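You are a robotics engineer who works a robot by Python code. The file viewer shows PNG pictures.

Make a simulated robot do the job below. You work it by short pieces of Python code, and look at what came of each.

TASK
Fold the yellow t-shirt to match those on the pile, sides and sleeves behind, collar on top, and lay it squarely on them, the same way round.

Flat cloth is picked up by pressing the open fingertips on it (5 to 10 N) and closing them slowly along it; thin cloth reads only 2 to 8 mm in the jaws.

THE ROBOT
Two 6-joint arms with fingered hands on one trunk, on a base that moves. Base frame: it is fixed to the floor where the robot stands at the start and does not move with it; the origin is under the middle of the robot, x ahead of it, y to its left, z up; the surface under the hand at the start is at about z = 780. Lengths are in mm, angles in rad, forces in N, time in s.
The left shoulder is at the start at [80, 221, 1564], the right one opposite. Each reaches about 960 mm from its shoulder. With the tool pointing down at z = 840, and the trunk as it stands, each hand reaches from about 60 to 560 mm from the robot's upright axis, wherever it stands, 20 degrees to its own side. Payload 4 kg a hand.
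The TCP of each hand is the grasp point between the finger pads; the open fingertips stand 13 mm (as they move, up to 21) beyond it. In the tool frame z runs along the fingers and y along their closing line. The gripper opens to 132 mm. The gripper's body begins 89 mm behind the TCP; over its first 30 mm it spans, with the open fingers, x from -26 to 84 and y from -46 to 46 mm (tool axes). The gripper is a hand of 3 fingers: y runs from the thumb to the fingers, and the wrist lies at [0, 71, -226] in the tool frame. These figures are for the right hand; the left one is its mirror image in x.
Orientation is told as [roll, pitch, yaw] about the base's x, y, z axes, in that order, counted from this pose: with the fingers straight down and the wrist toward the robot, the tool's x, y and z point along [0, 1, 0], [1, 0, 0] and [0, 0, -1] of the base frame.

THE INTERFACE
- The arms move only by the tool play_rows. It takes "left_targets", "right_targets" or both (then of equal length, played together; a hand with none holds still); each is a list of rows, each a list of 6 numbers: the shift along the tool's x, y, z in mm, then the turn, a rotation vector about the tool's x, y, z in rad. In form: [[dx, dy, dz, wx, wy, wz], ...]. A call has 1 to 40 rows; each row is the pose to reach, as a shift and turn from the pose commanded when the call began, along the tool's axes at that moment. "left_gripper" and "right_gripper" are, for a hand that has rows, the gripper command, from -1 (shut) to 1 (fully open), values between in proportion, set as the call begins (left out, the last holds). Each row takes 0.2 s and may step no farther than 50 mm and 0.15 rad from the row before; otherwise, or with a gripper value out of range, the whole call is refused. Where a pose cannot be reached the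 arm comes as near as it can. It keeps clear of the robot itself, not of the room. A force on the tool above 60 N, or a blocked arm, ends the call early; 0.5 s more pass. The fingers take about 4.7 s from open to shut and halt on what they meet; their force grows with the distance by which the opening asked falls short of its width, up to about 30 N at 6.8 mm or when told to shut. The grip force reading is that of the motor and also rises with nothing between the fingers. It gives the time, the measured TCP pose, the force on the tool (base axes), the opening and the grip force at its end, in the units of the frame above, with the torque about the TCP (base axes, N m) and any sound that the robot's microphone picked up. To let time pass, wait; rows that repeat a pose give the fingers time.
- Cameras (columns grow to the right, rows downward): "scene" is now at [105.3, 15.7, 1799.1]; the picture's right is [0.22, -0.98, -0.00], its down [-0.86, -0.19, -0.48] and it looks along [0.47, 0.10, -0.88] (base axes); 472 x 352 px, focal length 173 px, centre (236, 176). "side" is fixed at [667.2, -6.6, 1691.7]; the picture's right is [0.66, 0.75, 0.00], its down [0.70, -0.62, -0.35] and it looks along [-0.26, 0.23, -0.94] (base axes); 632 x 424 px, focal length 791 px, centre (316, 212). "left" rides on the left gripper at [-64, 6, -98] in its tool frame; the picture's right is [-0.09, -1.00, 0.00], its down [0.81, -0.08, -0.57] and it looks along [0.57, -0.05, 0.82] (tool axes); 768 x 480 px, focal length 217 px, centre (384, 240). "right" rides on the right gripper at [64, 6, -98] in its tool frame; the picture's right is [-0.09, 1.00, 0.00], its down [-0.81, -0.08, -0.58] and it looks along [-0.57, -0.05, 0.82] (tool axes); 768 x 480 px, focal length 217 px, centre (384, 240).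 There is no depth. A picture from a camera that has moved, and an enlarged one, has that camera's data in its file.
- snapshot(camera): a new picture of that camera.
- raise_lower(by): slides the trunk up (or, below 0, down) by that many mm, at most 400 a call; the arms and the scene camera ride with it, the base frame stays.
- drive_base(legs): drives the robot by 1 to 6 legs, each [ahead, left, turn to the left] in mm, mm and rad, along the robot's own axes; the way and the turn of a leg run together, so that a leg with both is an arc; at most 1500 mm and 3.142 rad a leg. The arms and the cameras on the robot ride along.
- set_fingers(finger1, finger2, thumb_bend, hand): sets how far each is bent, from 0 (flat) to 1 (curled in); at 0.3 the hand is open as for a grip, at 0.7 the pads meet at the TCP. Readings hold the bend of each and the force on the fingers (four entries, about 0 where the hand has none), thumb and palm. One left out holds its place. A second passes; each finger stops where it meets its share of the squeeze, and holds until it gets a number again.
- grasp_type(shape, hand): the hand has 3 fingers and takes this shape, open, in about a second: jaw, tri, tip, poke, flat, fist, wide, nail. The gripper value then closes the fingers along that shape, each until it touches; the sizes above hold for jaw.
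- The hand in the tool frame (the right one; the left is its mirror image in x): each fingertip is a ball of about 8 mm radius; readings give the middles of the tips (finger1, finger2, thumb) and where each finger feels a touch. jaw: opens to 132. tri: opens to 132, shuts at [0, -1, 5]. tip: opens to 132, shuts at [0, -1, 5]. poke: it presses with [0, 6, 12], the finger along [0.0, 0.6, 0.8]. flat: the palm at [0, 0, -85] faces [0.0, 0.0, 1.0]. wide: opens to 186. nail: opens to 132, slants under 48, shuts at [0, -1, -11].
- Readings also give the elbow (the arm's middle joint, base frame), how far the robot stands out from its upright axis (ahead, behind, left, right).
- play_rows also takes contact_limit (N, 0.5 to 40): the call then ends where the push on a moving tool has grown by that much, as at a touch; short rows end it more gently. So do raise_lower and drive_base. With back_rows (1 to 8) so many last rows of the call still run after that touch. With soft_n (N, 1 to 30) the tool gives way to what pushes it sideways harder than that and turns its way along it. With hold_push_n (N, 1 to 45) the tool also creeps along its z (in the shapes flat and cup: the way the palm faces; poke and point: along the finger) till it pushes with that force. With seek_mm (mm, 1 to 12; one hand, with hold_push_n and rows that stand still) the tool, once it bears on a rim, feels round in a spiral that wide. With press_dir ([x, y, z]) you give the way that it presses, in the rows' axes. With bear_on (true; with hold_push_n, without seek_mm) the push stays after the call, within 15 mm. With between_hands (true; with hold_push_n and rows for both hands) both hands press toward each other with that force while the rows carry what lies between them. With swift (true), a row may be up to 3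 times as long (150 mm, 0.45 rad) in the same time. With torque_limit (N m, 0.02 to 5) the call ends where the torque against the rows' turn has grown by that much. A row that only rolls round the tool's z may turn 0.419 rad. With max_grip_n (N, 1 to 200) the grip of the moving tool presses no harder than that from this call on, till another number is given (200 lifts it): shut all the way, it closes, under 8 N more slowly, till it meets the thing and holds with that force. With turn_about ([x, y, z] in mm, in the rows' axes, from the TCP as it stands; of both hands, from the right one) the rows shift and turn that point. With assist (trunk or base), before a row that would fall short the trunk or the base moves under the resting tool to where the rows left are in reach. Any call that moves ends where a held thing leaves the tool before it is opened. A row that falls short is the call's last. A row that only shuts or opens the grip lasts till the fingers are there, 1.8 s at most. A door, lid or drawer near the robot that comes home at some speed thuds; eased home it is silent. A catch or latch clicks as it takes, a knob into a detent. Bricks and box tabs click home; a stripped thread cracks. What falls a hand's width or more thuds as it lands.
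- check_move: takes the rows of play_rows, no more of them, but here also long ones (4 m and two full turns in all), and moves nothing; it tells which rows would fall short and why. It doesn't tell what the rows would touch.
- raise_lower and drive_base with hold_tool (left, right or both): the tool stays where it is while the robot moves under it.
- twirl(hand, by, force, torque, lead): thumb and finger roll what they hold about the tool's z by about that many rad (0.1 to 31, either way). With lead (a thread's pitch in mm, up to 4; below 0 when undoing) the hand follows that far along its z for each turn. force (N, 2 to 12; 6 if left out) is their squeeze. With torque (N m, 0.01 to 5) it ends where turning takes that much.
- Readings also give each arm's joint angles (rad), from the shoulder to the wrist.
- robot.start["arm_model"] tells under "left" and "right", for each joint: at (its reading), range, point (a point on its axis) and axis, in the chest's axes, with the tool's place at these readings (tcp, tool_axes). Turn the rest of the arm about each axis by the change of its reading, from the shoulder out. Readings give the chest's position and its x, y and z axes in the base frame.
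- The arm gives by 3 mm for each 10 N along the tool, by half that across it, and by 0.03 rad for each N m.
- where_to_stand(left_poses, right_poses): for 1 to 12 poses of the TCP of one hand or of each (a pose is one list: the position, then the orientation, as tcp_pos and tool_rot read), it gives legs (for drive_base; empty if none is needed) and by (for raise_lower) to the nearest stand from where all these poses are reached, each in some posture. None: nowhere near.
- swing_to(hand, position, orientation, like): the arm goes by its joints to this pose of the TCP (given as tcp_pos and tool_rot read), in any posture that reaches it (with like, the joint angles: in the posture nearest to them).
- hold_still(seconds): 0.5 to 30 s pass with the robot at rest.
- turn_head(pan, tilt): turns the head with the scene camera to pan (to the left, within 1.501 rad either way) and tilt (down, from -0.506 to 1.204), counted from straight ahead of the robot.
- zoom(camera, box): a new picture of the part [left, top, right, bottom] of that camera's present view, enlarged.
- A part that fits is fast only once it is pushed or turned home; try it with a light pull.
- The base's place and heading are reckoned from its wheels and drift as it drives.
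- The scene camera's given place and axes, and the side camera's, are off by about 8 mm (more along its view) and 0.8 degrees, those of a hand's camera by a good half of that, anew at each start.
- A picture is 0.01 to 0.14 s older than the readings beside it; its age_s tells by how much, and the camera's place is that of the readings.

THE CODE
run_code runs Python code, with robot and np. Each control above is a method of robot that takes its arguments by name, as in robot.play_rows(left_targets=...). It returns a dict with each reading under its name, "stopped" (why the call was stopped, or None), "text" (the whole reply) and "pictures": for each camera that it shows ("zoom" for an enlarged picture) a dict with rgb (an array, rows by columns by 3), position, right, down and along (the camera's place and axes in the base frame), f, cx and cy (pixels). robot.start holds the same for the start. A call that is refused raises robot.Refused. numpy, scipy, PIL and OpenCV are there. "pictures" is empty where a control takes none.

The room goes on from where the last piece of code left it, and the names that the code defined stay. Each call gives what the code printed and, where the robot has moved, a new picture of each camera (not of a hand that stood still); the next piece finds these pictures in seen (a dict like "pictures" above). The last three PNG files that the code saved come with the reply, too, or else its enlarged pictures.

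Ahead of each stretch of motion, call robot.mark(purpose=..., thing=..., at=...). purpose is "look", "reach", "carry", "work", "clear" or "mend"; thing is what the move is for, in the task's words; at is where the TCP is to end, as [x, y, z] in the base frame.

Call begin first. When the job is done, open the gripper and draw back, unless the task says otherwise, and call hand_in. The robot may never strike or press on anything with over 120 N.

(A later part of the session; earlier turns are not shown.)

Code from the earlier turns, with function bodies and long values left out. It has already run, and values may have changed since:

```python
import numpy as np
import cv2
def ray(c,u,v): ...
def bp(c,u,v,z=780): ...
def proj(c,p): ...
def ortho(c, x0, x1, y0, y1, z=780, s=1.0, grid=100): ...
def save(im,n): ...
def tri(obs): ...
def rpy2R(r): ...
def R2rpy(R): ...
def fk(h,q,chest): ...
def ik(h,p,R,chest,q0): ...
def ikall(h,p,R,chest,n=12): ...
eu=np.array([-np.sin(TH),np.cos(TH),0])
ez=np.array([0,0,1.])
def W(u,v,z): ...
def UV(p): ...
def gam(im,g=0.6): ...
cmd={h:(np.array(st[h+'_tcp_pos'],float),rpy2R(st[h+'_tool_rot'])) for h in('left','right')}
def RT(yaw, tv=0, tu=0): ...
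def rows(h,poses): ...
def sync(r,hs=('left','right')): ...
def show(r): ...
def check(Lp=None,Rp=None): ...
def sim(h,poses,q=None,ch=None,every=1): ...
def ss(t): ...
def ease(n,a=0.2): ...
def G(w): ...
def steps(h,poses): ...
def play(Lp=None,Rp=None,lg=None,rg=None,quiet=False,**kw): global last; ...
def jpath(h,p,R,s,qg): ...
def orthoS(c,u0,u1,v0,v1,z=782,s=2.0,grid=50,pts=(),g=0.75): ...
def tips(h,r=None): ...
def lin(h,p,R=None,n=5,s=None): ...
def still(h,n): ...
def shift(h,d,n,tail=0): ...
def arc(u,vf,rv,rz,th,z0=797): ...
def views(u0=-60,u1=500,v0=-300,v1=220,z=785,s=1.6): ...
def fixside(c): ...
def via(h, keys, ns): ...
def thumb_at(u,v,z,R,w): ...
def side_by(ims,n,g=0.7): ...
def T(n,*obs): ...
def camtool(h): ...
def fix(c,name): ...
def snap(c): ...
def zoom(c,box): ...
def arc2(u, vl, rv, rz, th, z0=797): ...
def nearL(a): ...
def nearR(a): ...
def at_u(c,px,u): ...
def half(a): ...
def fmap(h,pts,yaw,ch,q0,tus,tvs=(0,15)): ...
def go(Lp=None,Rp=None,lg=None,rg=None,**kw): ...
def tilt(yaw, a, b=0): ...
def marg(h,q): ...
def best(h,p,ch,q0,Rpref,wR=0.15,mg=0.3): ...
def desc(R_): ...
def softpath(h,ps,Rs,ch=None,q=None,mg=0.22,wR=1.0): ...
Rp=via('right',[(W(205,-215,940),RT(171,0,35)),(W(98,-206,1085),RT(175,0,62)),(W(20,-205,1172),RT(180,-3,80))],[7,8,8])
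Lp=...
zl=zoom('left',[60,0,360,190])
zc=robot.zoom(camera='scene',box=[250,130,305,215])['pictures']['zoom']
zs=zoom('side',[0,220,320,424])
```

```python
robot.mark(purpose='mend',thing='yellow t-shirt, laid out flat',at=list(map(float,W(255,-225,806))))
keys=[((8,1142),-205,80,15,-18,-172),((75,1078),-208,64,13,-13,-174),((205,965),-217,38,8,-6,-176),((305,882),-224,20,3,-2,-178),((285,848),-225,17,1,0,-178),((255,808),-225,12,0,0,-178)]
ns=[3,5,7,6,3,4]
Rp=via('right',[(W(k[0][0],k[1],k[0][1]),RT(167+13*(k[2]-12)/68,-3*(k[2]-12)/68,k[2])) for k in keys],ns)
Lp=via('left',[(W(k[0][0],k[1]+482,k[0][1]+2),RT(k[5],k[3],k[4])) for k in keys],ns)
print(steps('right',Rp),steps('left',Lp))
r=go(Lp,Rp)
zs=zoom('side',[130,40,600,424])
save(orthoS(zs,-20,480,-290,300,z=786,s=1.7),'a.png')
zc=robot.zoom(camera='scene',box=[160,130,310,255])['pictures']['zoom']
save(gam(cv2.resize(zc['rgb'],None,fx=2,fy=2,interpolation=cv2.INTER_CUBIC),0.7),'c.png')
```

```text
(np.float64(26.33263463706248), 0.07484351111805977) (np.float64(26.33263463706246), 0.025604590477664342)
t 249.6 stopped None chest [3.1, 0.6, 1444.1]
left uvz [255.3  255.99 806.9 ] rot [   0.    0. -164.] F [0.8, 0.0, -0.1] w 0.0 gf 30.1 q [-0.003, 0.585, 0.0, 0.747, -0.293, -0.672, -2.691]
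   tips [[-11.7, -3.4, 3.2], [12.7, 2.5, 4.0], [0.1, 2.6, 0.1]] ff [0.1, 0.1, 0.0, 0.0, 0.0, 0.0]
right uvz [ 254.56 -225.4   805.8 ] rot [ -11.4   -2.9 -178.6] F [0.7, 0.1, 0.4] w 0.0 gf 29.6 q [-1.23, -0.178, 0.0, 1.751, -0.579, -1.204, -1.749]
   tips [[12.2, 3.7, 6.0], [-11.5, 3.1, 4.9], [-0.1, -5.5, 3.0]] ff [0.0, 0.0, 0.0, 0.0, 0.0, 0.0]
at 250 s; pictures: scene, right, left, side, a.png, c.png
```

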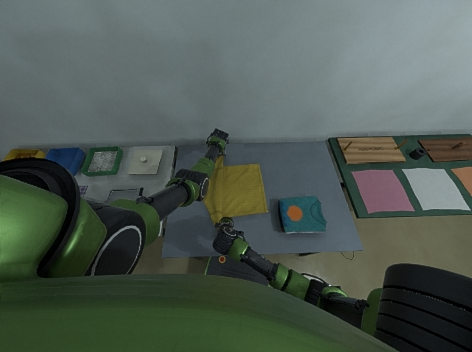

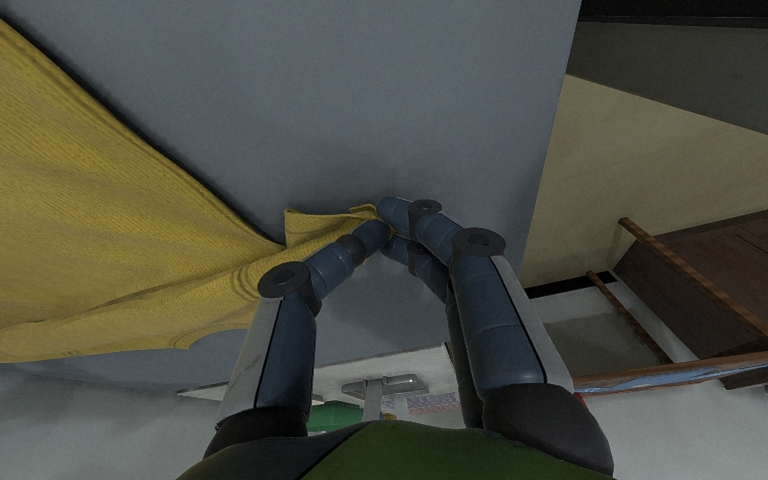

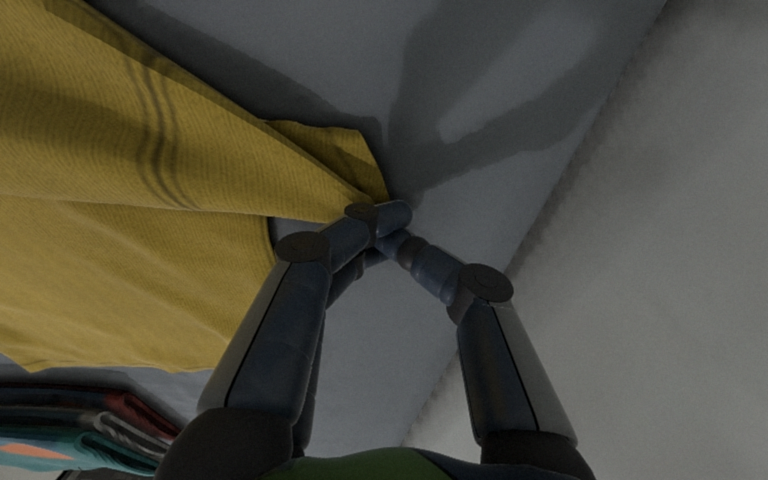

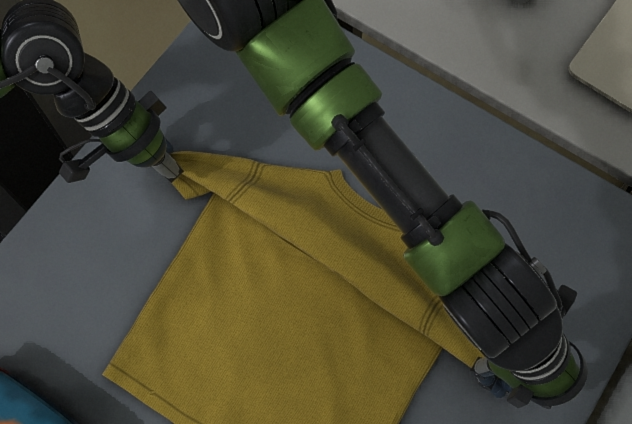

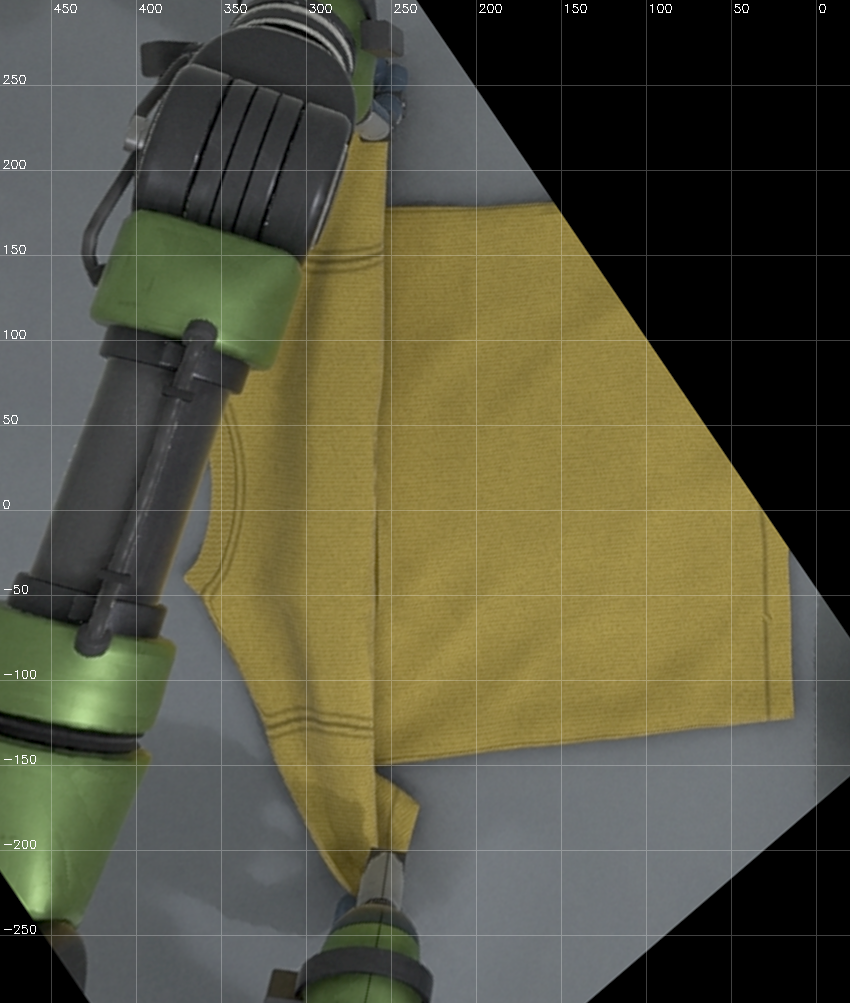

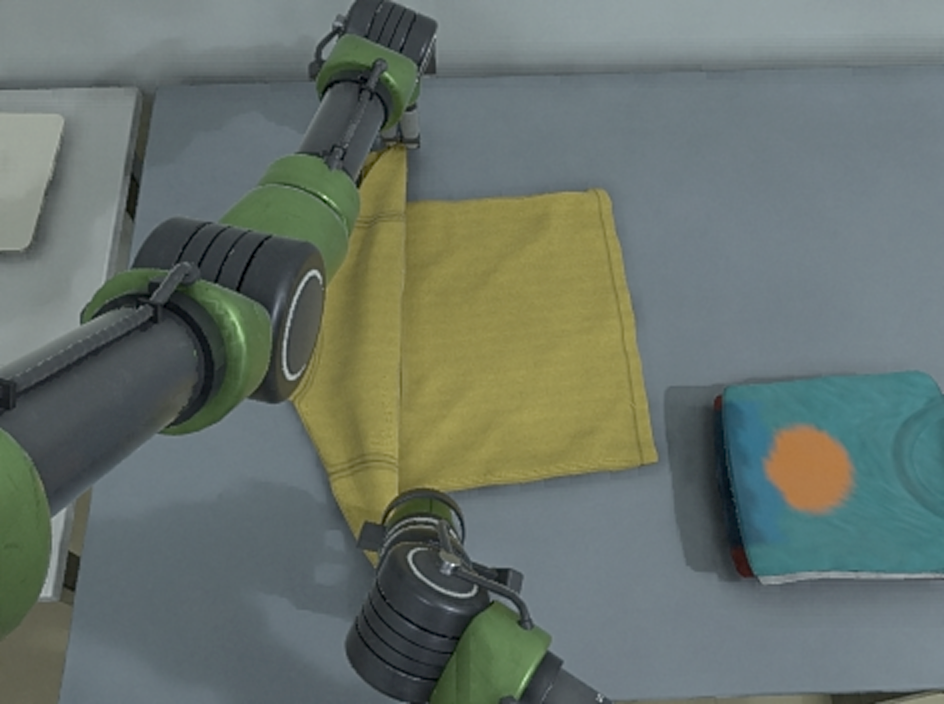

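```python
robot.mark(purpose='mend',thing='yellow t-shirt, pleat drawn out',at=list(map(float,W(372,-222,803))))
Rp=via('right',[(W(315,-224,813),RT(167,0,13)),(W(373,-223,805),RT(167,0,14))],[5,6])
Lp=via('left',[(W(315,257,816),RT(-176,0,0)),(W(376,258,806),RT(-172,0,0))],[5,6])
r=go(Lp,Rp)
zs=zoom('side',[110,30,600,424])
save(orthoS(zs,-20,520,-290,300,z=786,s=1.7),'a.png')
zc=robot.zoom(camera='scene',box=[150,130,300,255])['pictures']['zoom']
save(gam(cv2.resize(zc['rgb'],None,fx=2,fy=2,interpolation=cv2.INTER_CUBIC),0.7),'c.png')
```

```text
t 252.2 stopped None chest [3.0, 1.8, 1444.1]
left uvz [376.9  257.67 802.1 ] rot [   0.    -0.4 -158.3] F [0.5, -0.8, -0.1] w 0.0 gf 30.3 q [0.202, 0.529, 0.0, 0.827, -0.18, -0.679, -2.866]
   tips [[-11.7, -3.4, 3.2], [12.7, 2.5, 4.0], [0.1, 2.6, 0.1]] ff [0.0, 0.0, 0.0, 0.0, 0.0, 0.0]
right uvz [ 372.11 -223.61  802.5 ] rot [ -13.2   -3.3 -178.5] F [1.0, -0.5, 0.3] w 0.0 gf 30.2 q [-1.375, 0.08, 0.0, 1.463, -0.616, -1.239, -1.588]
   tips [[12.2, 3.7, 6.0], [-11.5, 3.1, 4.9], [-0.1, -5.5, 3.0]] ff [0.1, 0.0, 0.0, 0.0, 0.0, 0.1]
at 252 s; pictures: scene, right, left, side, a.png, c.png
```

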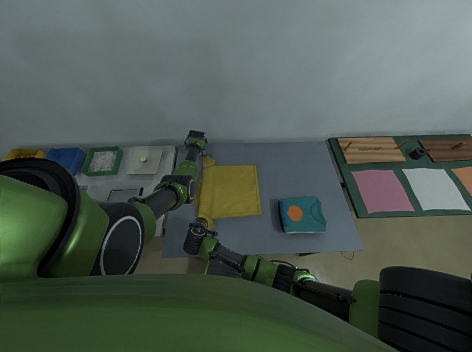

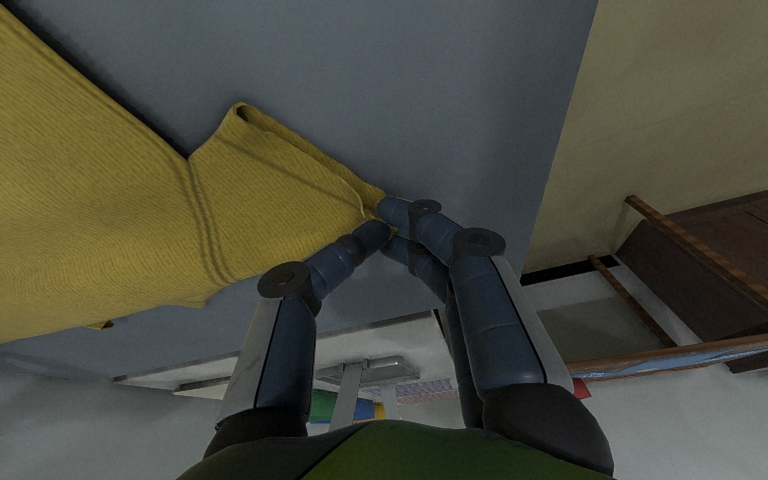

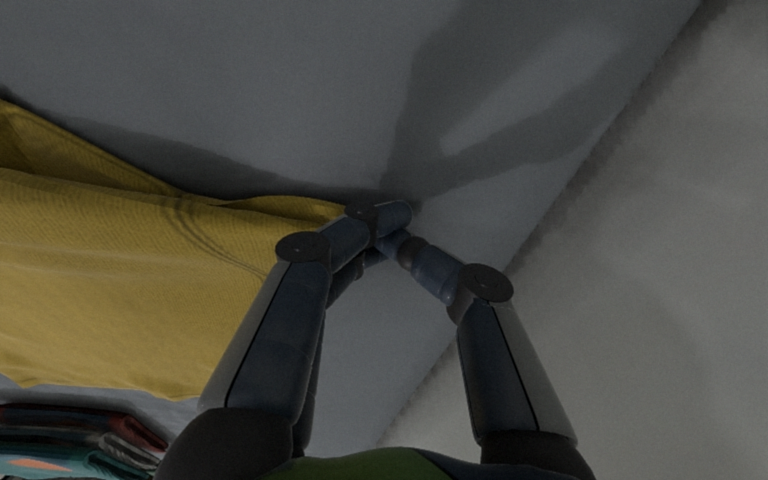

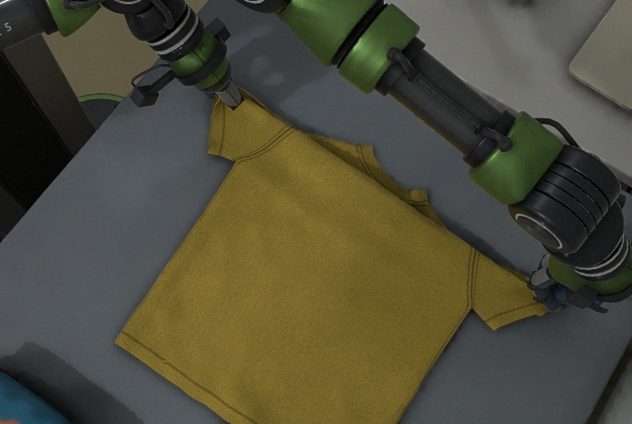

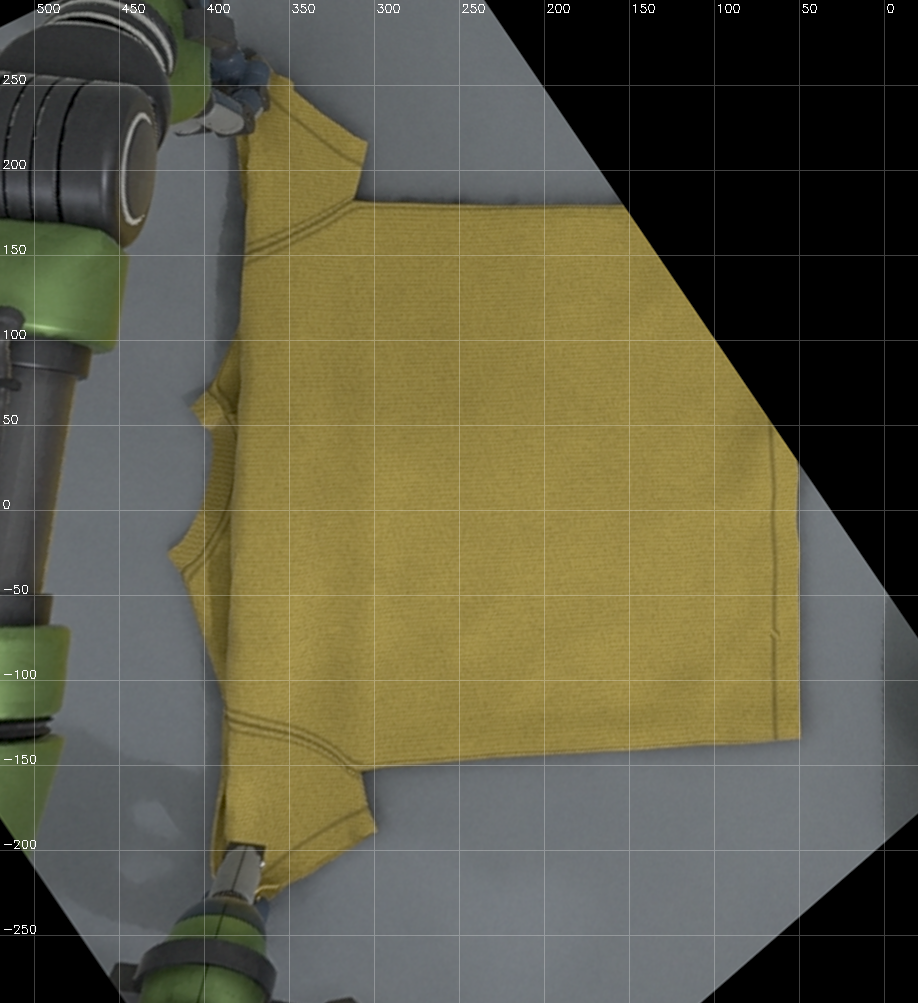

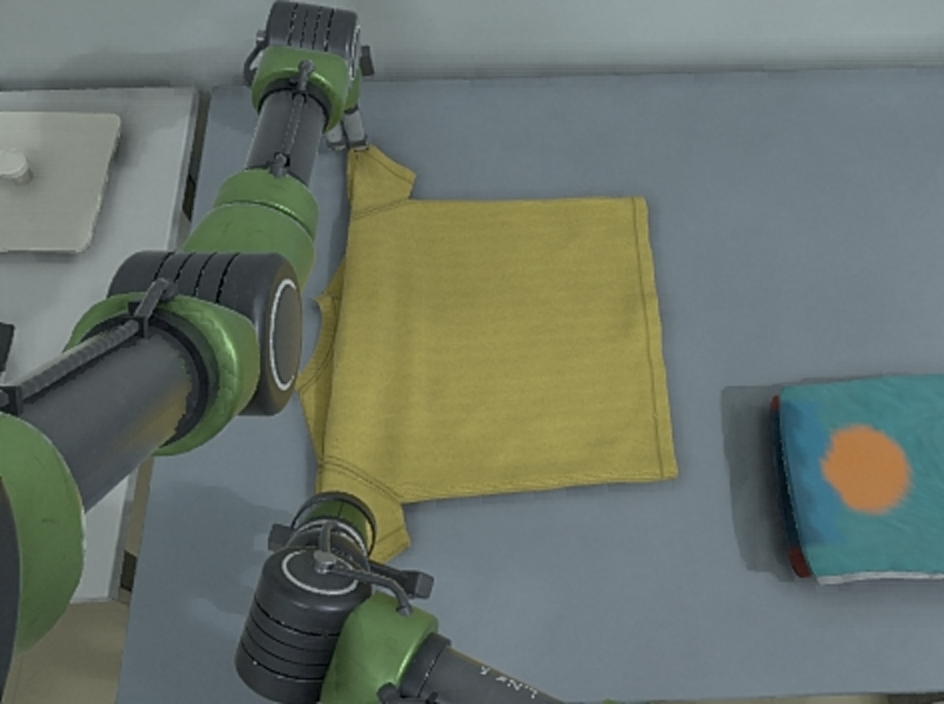

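```python
robot.mark(purpose='clear',thing='yellow t-shirt, near cuff',at=list(map(float,W(360,-232,850))))
r=play(None,still('right',4),None,G(26),quiet=True);print(r['stopped'])
robot.mark(purpose='reach',thing='yellow t-shirt, far hem corner',at=list(map(float,W(66,165,796))))
Rr=RT(168,-2,0)
Rp=via('right',[(W(362,-230,845),RT(167,0,14)),(W(200,-40,880),RT(168,0,6)),(W(66,160,845),Rr)],[3,7,8])
r=go(None,Rp)
zs=zoom('side',[110,30,600,424])
save(orthoS(zs,-20,520,-290,300,z=786,s=1.7),'a.png')
zr=zoom('right',[264,110,504,350]);save(orthoS(zr,20,120,120,220,z=784,s=6,grid=10),'b.png')
```

```text
None
t 258.2 stopped None chest [4.7, 1.4, 1444.1]
left uvz [377.   257.69 801.9 ] rot [   0.    -0.4 -158.3] F [1.0, -0.6, 0.1] w 0.0 gf 29.7 q [0.202, 0.524, 0.0, 0.838, -0.178, -0.684, -2.868]
   tips [[-11.7, -3.4, 3.2], [12.7, 2.5, 4.0], [0.1, 2.6, 0.1]] ff [0.0, 0.0, 0.0, 0.0, 0.0, 0.0]
right uvz [ 65.64 160.44 840.9 ] rot [   0.3   -2.3 -177.7] F [-0.4, -0.1, 0.4] w 25.8 gf 0.1 q [-0.449, 0.604, 0.0, 0.824, -0.339, -0.838, -2.583]
   tips [[12.1, 21.2, 5.3], [-12.4, 20.7, 4.4], [-0.1, -22.2, 4.5]] ff [0.0, 0.0, 0.1, 0.1, 0.0, 0.0]
at 258 s; pictures: scene, right, side, a.png, b.png
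```

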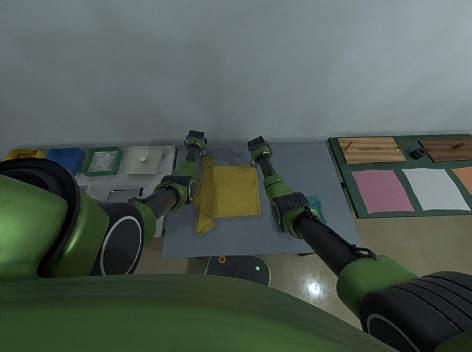

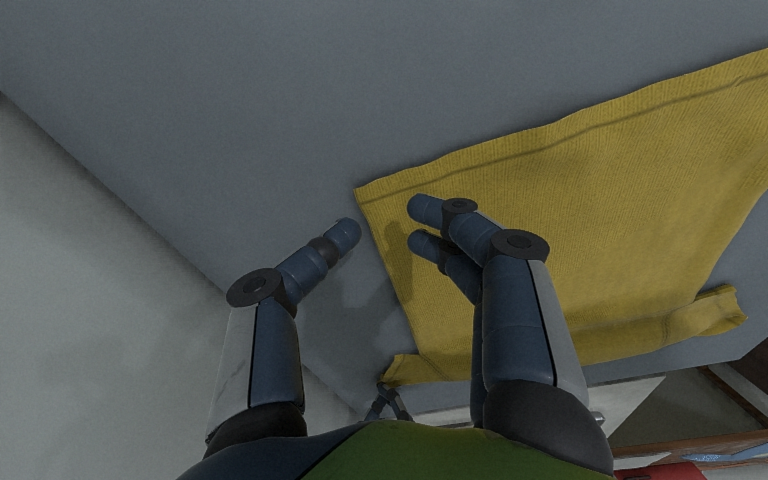

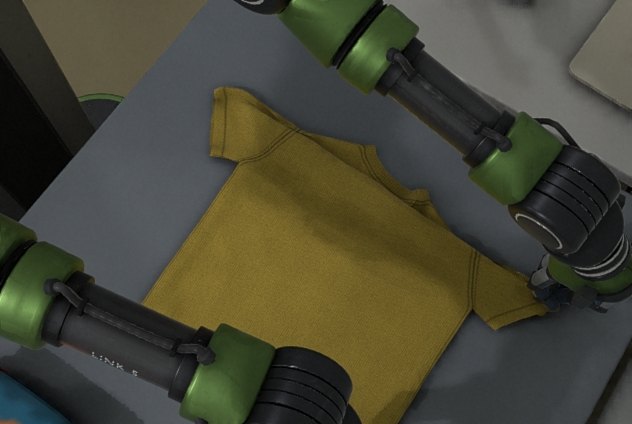

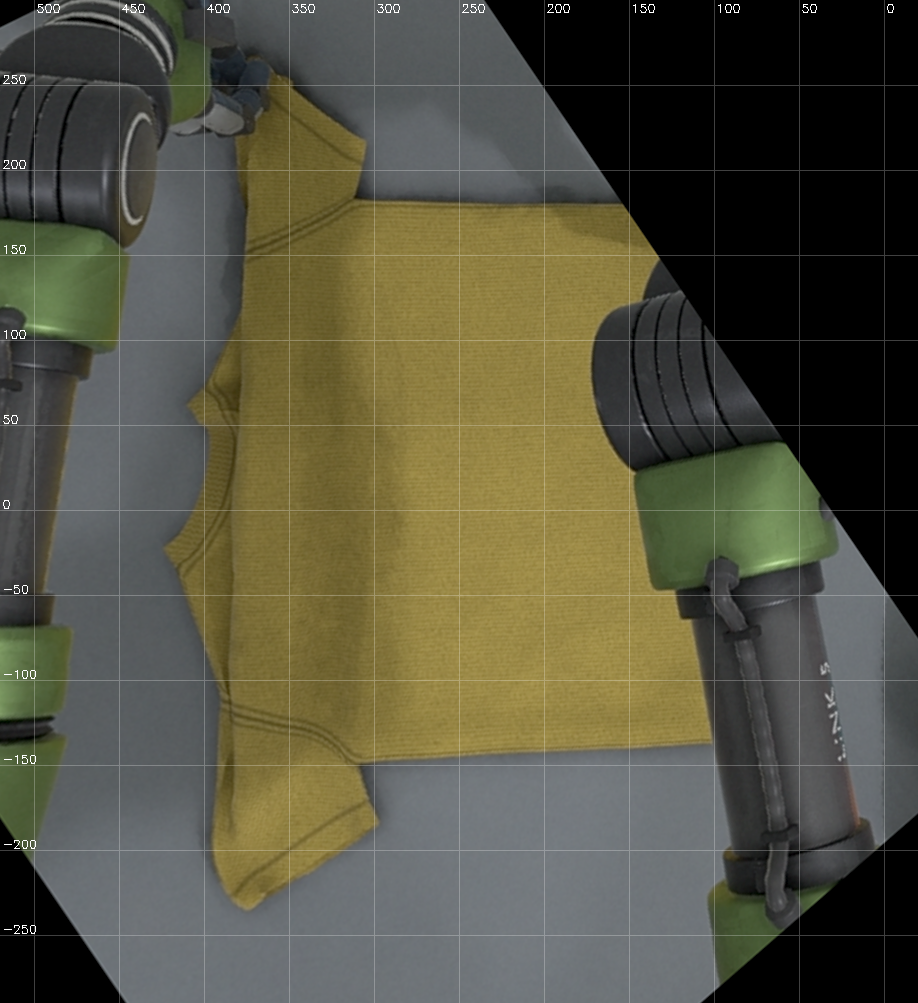

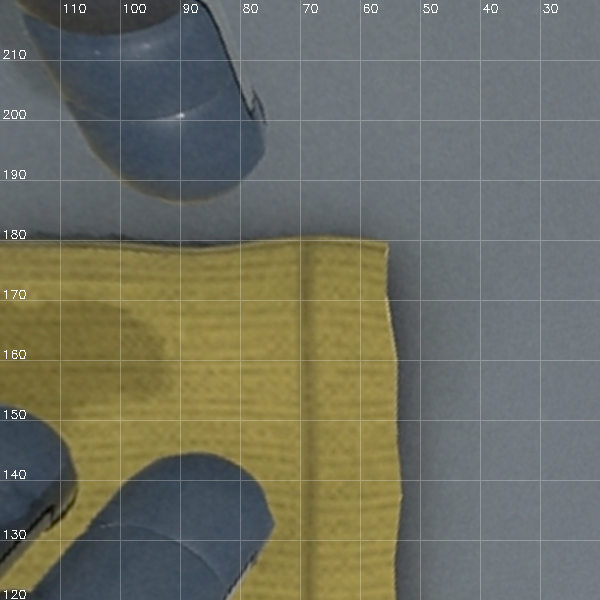

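```python
robot.mark(purpose='mend',thing='yellow t-shirt, collar pleat drawn out',at=list(map(float,W(14,22,797))))
Rr=RT(172,-2,0)
Rp=via('right',[(W(76,45,828),Rr),(W(78,22,803),Rr)],[6,3])
r=go(None,Rp,None,G(20),quiet=True)
r=play(None,still('right',5),hold_push_n=3.5)
s=ease(8,0.3)
Rp=[(cmd['right'][0]-eu*66*t,cmd['right'][1]) for t in s]
Lp=lin('left',W(320,260,806),RT(-175,0,0),8)
r=go(Lp,Rp)
zs=zoom('side',[110,30,600,424])
save(orthoS(zs,-20,520,-290,300,z=786,s=1.7),'a.png')
zc=robot.zoom(camera='scene',box=[160,130,310,255])['pictures']['zoom']
save(gam(cv2.resize(zc['rgb'],None,fx=2,fy=2,interpolation=cv2.INTER_CUBIC),0.7),'c.png')
```

```text
t 261.8 stopped None chest [3.9, 1.3, 1444.1]
left uvz [376.9  257.67 802.1 ] rot [   0.    -0.4 -158.3] F [1.0, -0.6, 0.3] w 0.0 gf 30.0 q [0.202, 0.527, 0.0, 0.833, -0.178, -0.681, -2.866]
   tips [[-11.7, -3.4, 3.2], [12.7, 2.5, 4.0], [0.1, 2.6, 0.1]] ff [0.1, 0.0, 0.1, 0.1, 0.1, 0.1]
right uvz [ 78.57  21.68 797.2 ] rot [   0.7   -2.  -174.1] F [-0.1, -0.4, 0.5] w 19.4 gf 0.1 q [-0.536, 0.182, 0.0, 1.337, -0.339, -0.93, -2.594]
   tips [[11.8, 18.0, 4.9], [-11.4, 18.2, 4.9], [0.2, -19.2, 4.1]] ff [0.0, 0.0, 0.0, 0.0, 0.1, 0.1]
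t 264.0 stopped None chest [3.8, 1.0, 1444.1]
left uvz [320.07 260.1  806.6 ] rot [   0.1    0.  -160.4] F [1.4, -0.1, -0.1] w 0.0 gf 30.6 q [0.105, 0.546, 0.0, 0.812, -0.239, -0.686, -2.77]
   tips [[-11.7, -3.4, 3.2], [12.7, 2.5, 4.0], [0.1, 2.6, 0.1]] ff [0.1, 0.0, 0.1, 0.1, 0.0, 0.0]
right uvz [ 12.65  21.29 796.6 ] rot [   0.6   -2.  -174. ] F [0.2, 0.6, 1.6] w 20.1 gf 0.1 q [-0.387, 0.14, 0.0, 1.388, -0.234, -0.897, -2.775]
   tips [[11.8, 18.0, 4.9], [-11.4, 18.2, 4.9], [0.2, -19.2, 4.1]] ff [0.1, 0.0, 0.1, 0.1, 0.1, 0.0]
at 264 s; pictures: scene, right, left, side, a.png, c.png
```

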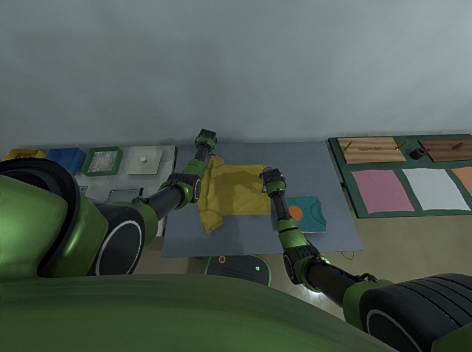

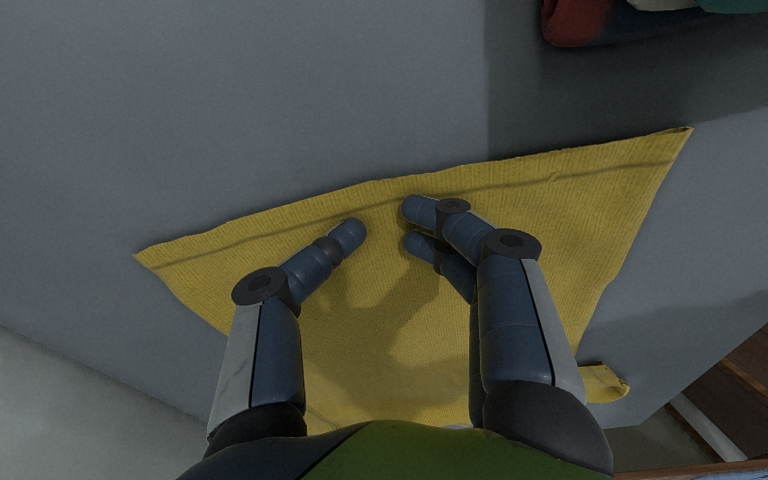

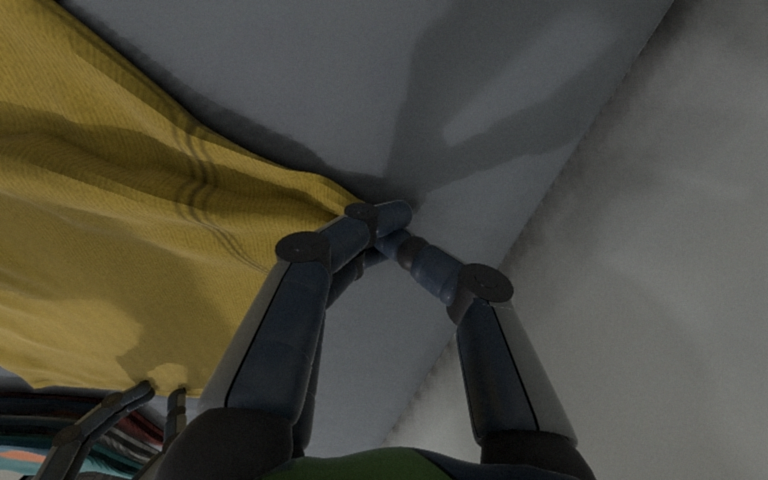

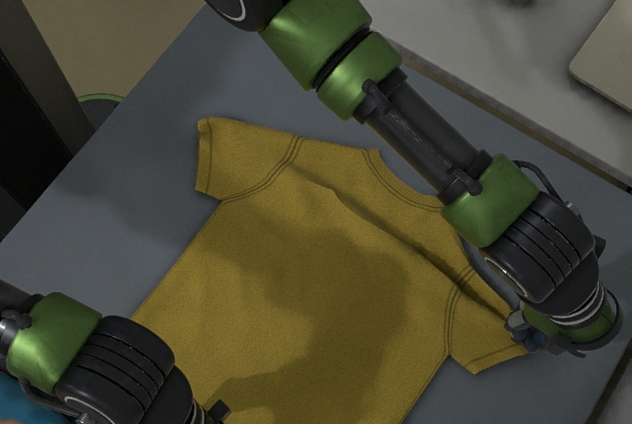

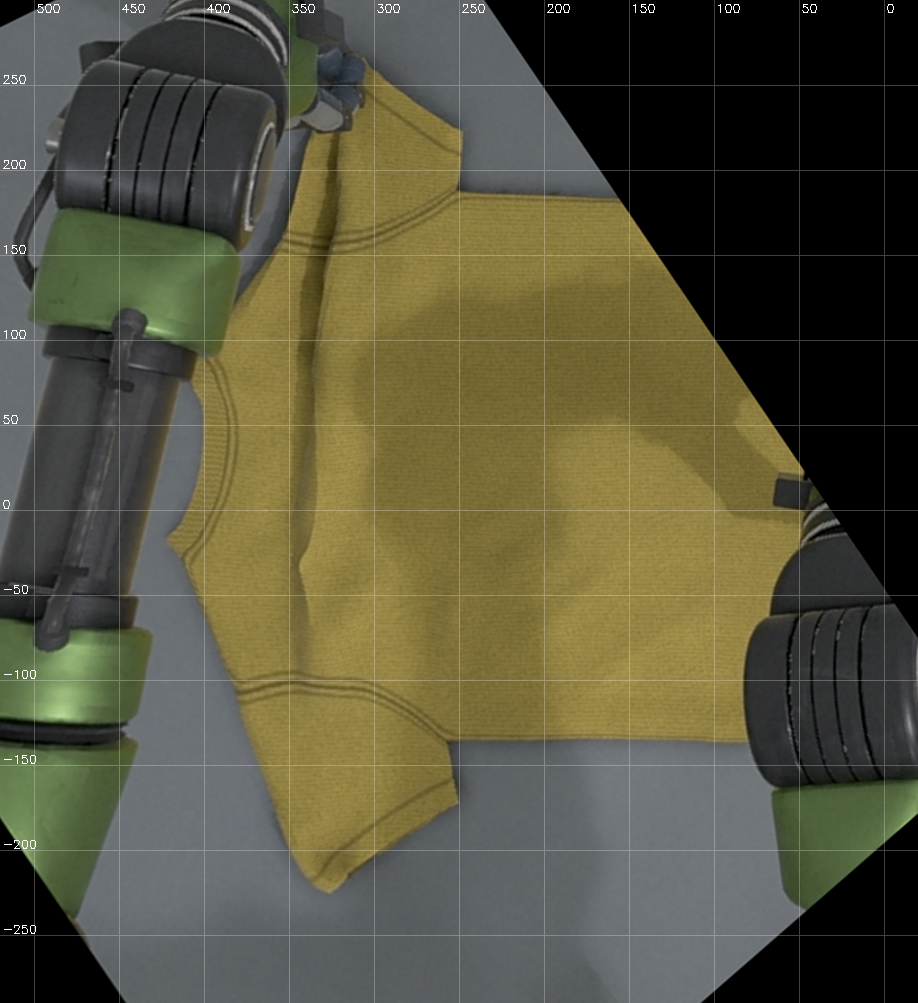

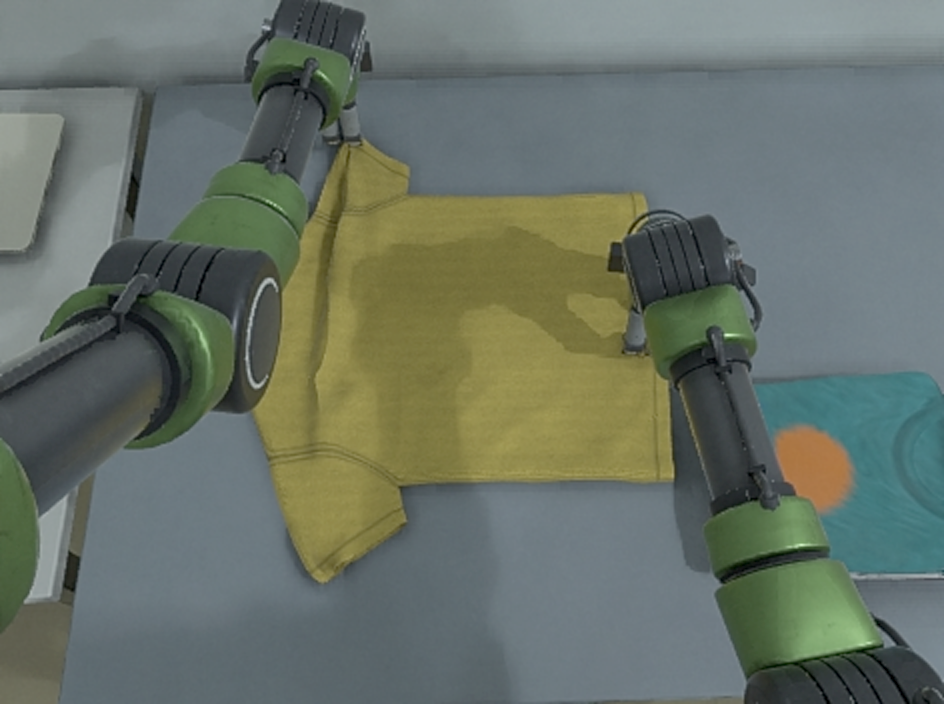

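```python
Rp=shift('right',-eu*14,3)
Lp=lin('left',W(314,266,805),RT(-175,0,0),3)
r=go(Lp,Rp,quiet=True)
robot.mark(purpose='reach',thing='yellow t-shirt, far hem corner',at=list(map(float,W(-6,163,796))))
Rr=RT(174,-2,0)
Rp=via('right',[(cmd['right'][0]+ez*22,cmd['right'][1]),(W(-8,158,838),Rr)],[2,7])
r=go(None,Rp,None,G(18))
zs=zoom('side',[110,30,600,424])
save(orthoS(zs,-20,520,-290,300,z=786,s=1.7),'a.png')
zr=zoom('right',[264,110,504,350]);save(orthoS(zr,-60,40,120,220,z=784,s=6,grid=10),'b.png')
zc=robot.zoom(camera='scene',box=[160,130,310,255])['pictures']['zoom']
save(gam(cv2.resize(zc['rgb'],None,fx=2,fy=2,interpolation=cv2.INTER_CUBIC),0.7),'c.png')
```

```text
t 267.8 stopped None chest [4.8, 0.9, 1444.1]
left uvz [313.79 266.15 805.5 ] rot [   0.1    0.  -160.4] F [0.8, -0.7, 0.0] w 0.0 gf 29.9 q [0.096, 0.576, 0.0, 0.761, -0.257, -0.665, -2.747]
   tips [[-11.7, -3.4, 3.2], [12.7, 2.5, 4.0], [0.1, 2.6, 0.1]] ff [0.0, 0.0, 0.1, 0.0, 0.1, 0.1]
right uvz [ -7.84 157.73 837.5 ] rot [   0.3   -1.9 -171.7] F [-0.2, -0.1, -0.3] w 19.0 gf 0.0 q [-0.312, 0.543, 0.0, 0.92, -0.148, -0.806, -2.909]
   tips [[12.2, 17.0, 4.9], [-12.0, 16.9, 5.1], [-0.2, -18.2, 3.4]] ff [0.0, 0.1, 0.0, 0.0, 0.0, 0.0]
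at 268 s; pictures: scene, right, left, side, a.png, b.png, c.png
```

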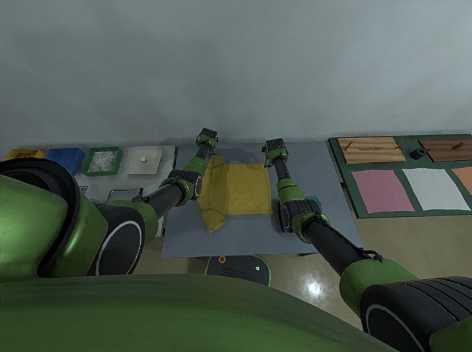

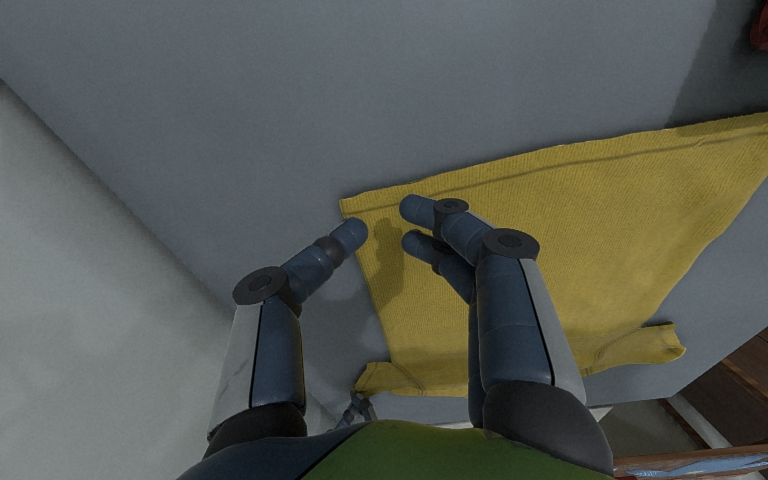

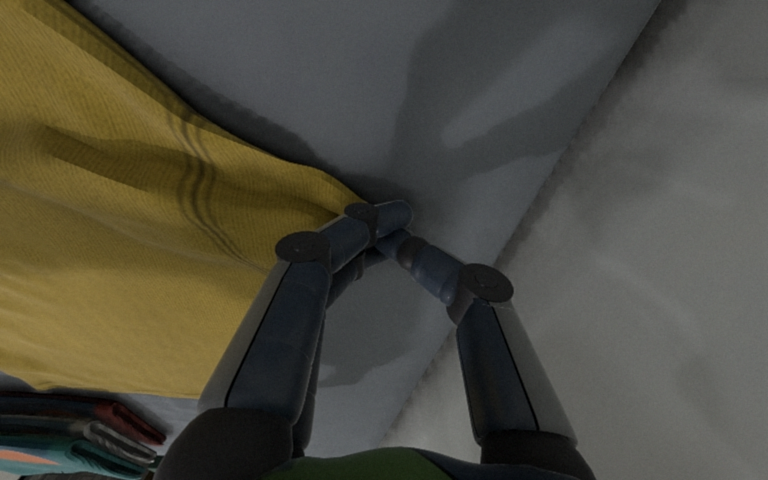

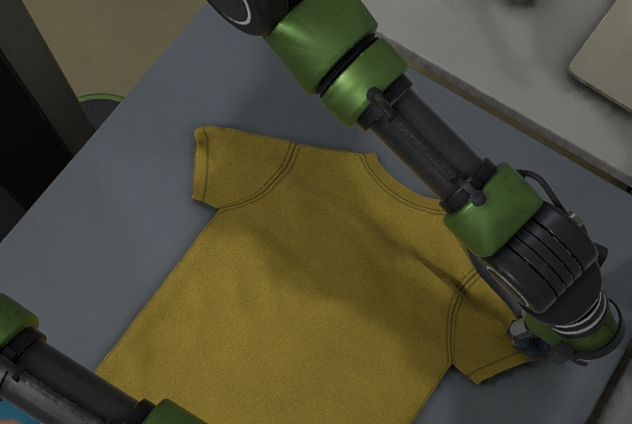

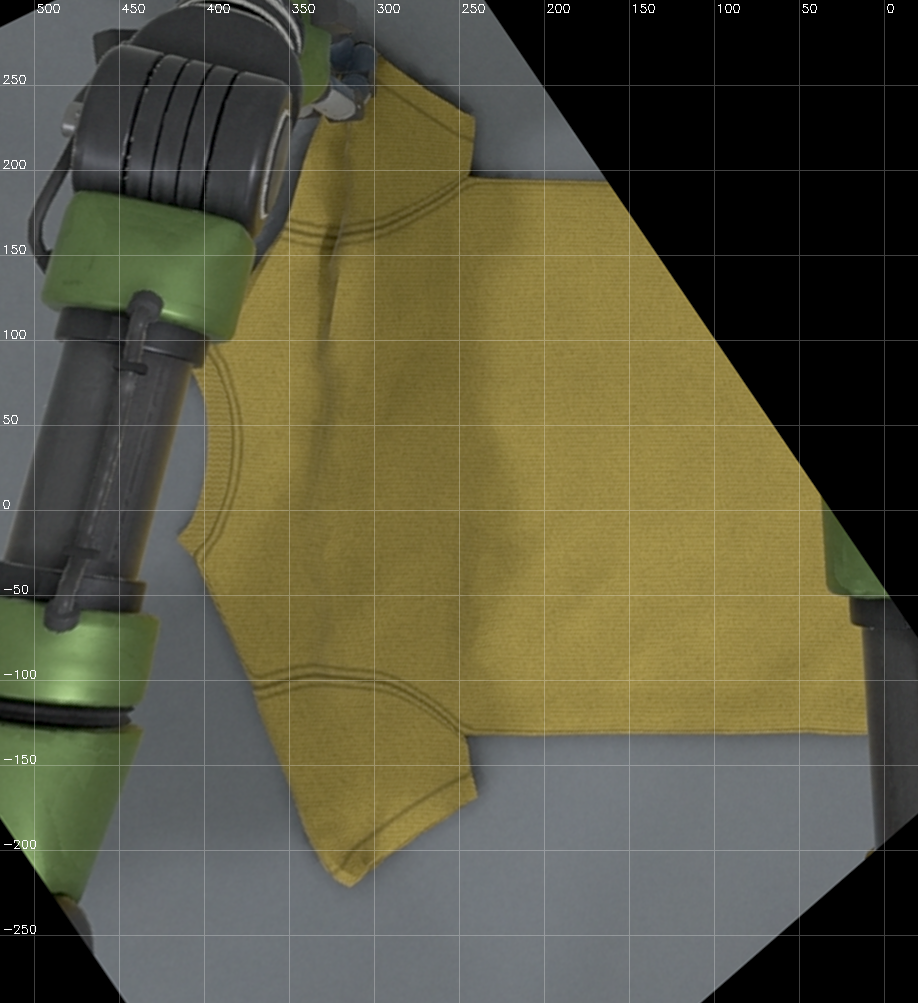

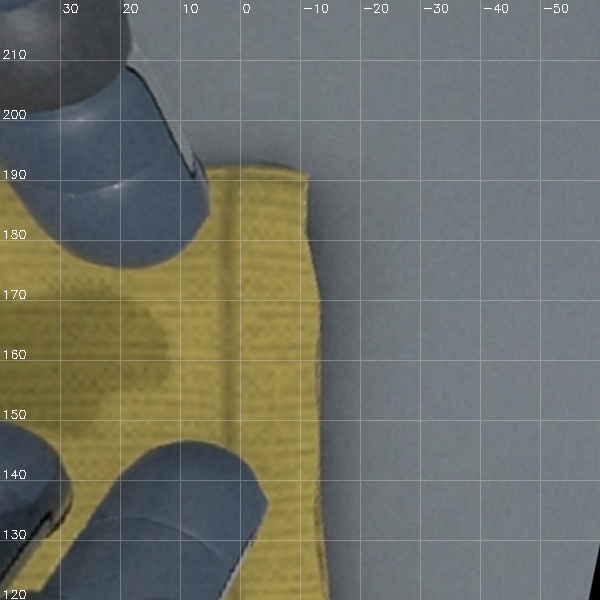

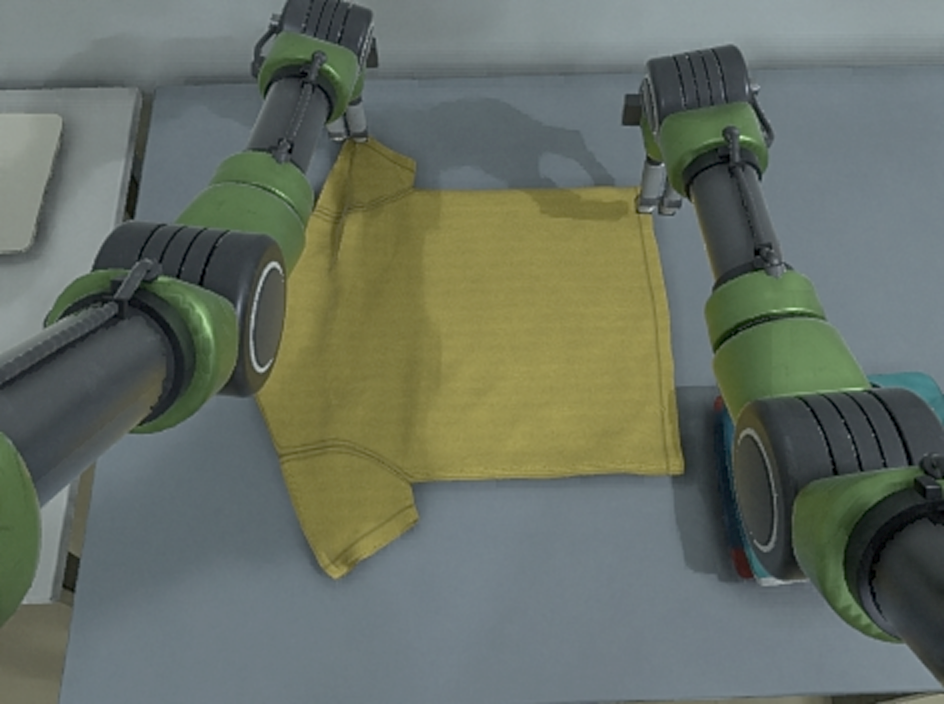

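```python
zr1=zoom('right',[560,290,710,400]);zr2=zoom('right',[330,340,450,420]);zl1=zoom('left',[0,0,380,260]);zs1=zoom('side',[180,110,400,250])
save(gam(np.hstack([zr1['rgb'],zr2['rgb']]),0.6),'a.png');save(gam(zl1['rgb'],0.55),'b.png');save(gam(zs1['rgb'],0.7),'c.png')
```

```text
at 268 s; pictures: a.png, b.png, c.png
```

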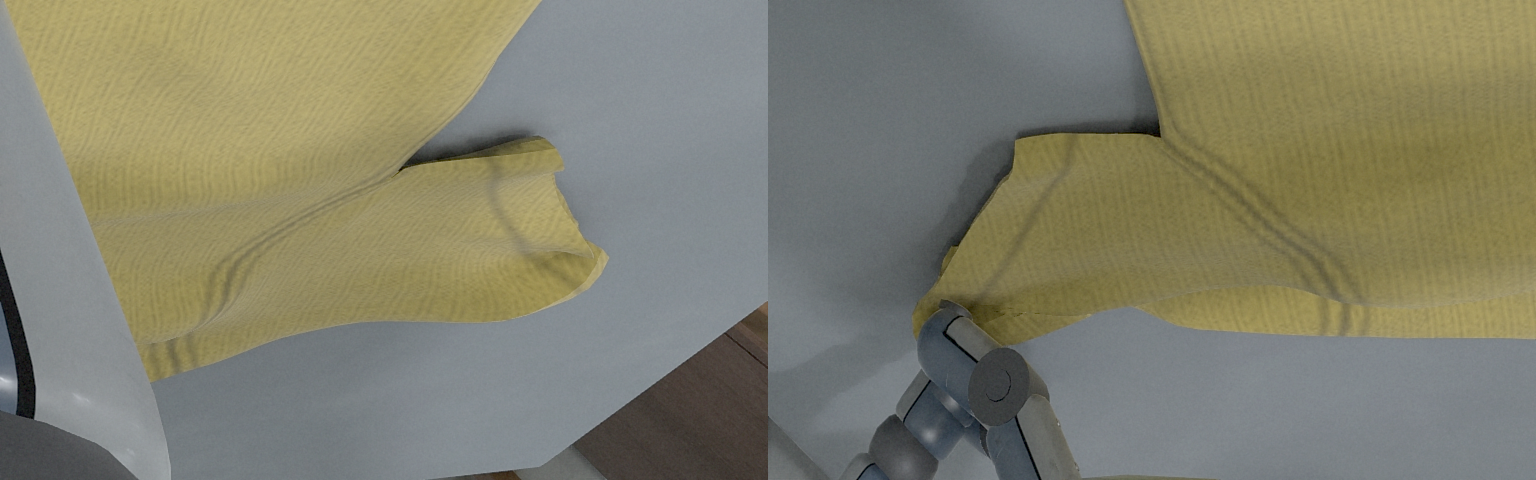

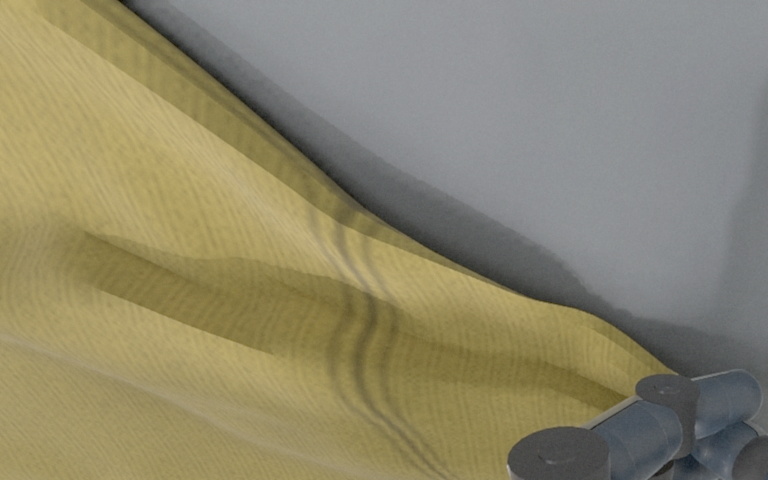

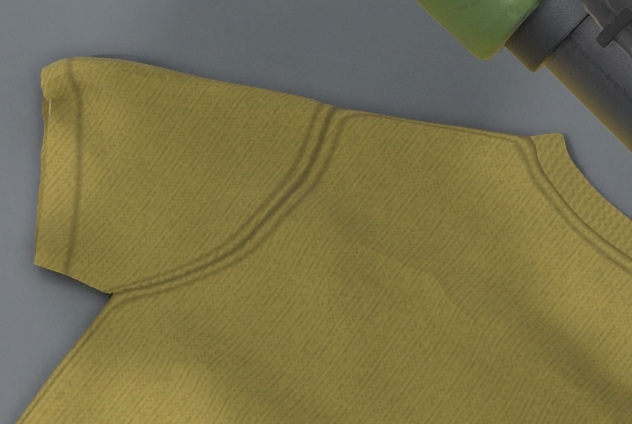

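```python
robot.mark(purpose='reach',thing='yellow t-shirt, far hem corner',at=list(map(float,W(5,175,796))))
Rr=RT(172,-2,0)
r=go(None,via('right',[(W(4,174,818),Rr),(W(4,175,802),Rr)],[3,2]),None,G(15),quiet=True)
r=play(None,still('right',5),hold_push_n=7);print(tips('right'))
zr=zoom('right',[284,130,484,330]);a=zr['rgb']
d=cmd['right'][1][:,1].copy();d[2]=0
r=play(None,shift('right',d*7,3,3),None,-1,hold_push_n=7);print(tips('right'))
zr=zoom('right',[284,130,484,330]);side_by([a,zr['rgb']],'a.png')
```

```text
t 270.8 stopped None chest [3.7, 1.1, 1444.2]
left uvz [313.94 265.98 805.7 ] rot [   0.1    0.  -160.4] F [1.0, 0.0, 0.1] w 0.0 gf 30.4 q [0.096, 0.578, 0.0, 0.754, -0.257, -0.661, -2.745]
   tips [[-11.7, -3.4, 3.2], [12.7, 2.5, 4.0], [0.1, 2.6, 0.1]] ff [0.0, 0.0, 0.0, 0.0, 0.0, 0.0]
right uvz [  4.28 177.51 795.1 ] rot [   0.3   -1.6 -173.6] F [-2.1, -0.8, 8.5] w 15.6 gf 0.1 q [-0.333, 0.759, 0.0, 0.391, -0.293, -0.51, -2.712]
   tips [[12.2, 15.1, 4.9], [-11.8, 15.5, 5.2], [0.5, -15.5, 3.7]] ff [0.0, 0.1, 0.0, 0.0, 0.0, 0.0]
[[ -5.77 160.76 790.69]
 [ 18.07 163.61 790.28]
 [  1.67 192.69 790.97]]
t 272.8 stopped None chest [4.6, 1.1, 1444.0]
left uvz [313.98 266.2  805.5 ] rot [   0.1    0.  -160.4] F [0.9, -0.4, 0.4] w 0.0 gf 30.0 q [0.096, 0.576, 0.0, 0.757, -0.257, -0.665, -2.747]
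   tips [[-11.7, -3.4, 3.2], [12.7, 2.5, 4.0], [0.1, 2.6, 0.1]] ff [0.1, 0.0, 0.1, 0.0, 0.0, 0.1]
right uvz [  5.66 169.61 794.1 ] rot [   0.3   -1.6 -173.5] F [0.7, 0.5, 3.5] w 0.0 gf 30.0 q [-0.337, 0.682, 0.0, 0.536, -0.267, -0.574, -2.742]
   tips [[12.0, -0.8, 3.0], [-12.6, -0.3, 4.0], [-0.3, 0.7, 0.6]] ff [0.1, 0.1, 0.0, 0.0, 0.0, 0.0]
[[ -6.35 168.71 791.14]
 [ 18.1  171.48 790.03]
 [  6.05 168.94 793.52]]
at 273 s; pictures: scene, right, side, a.png
```

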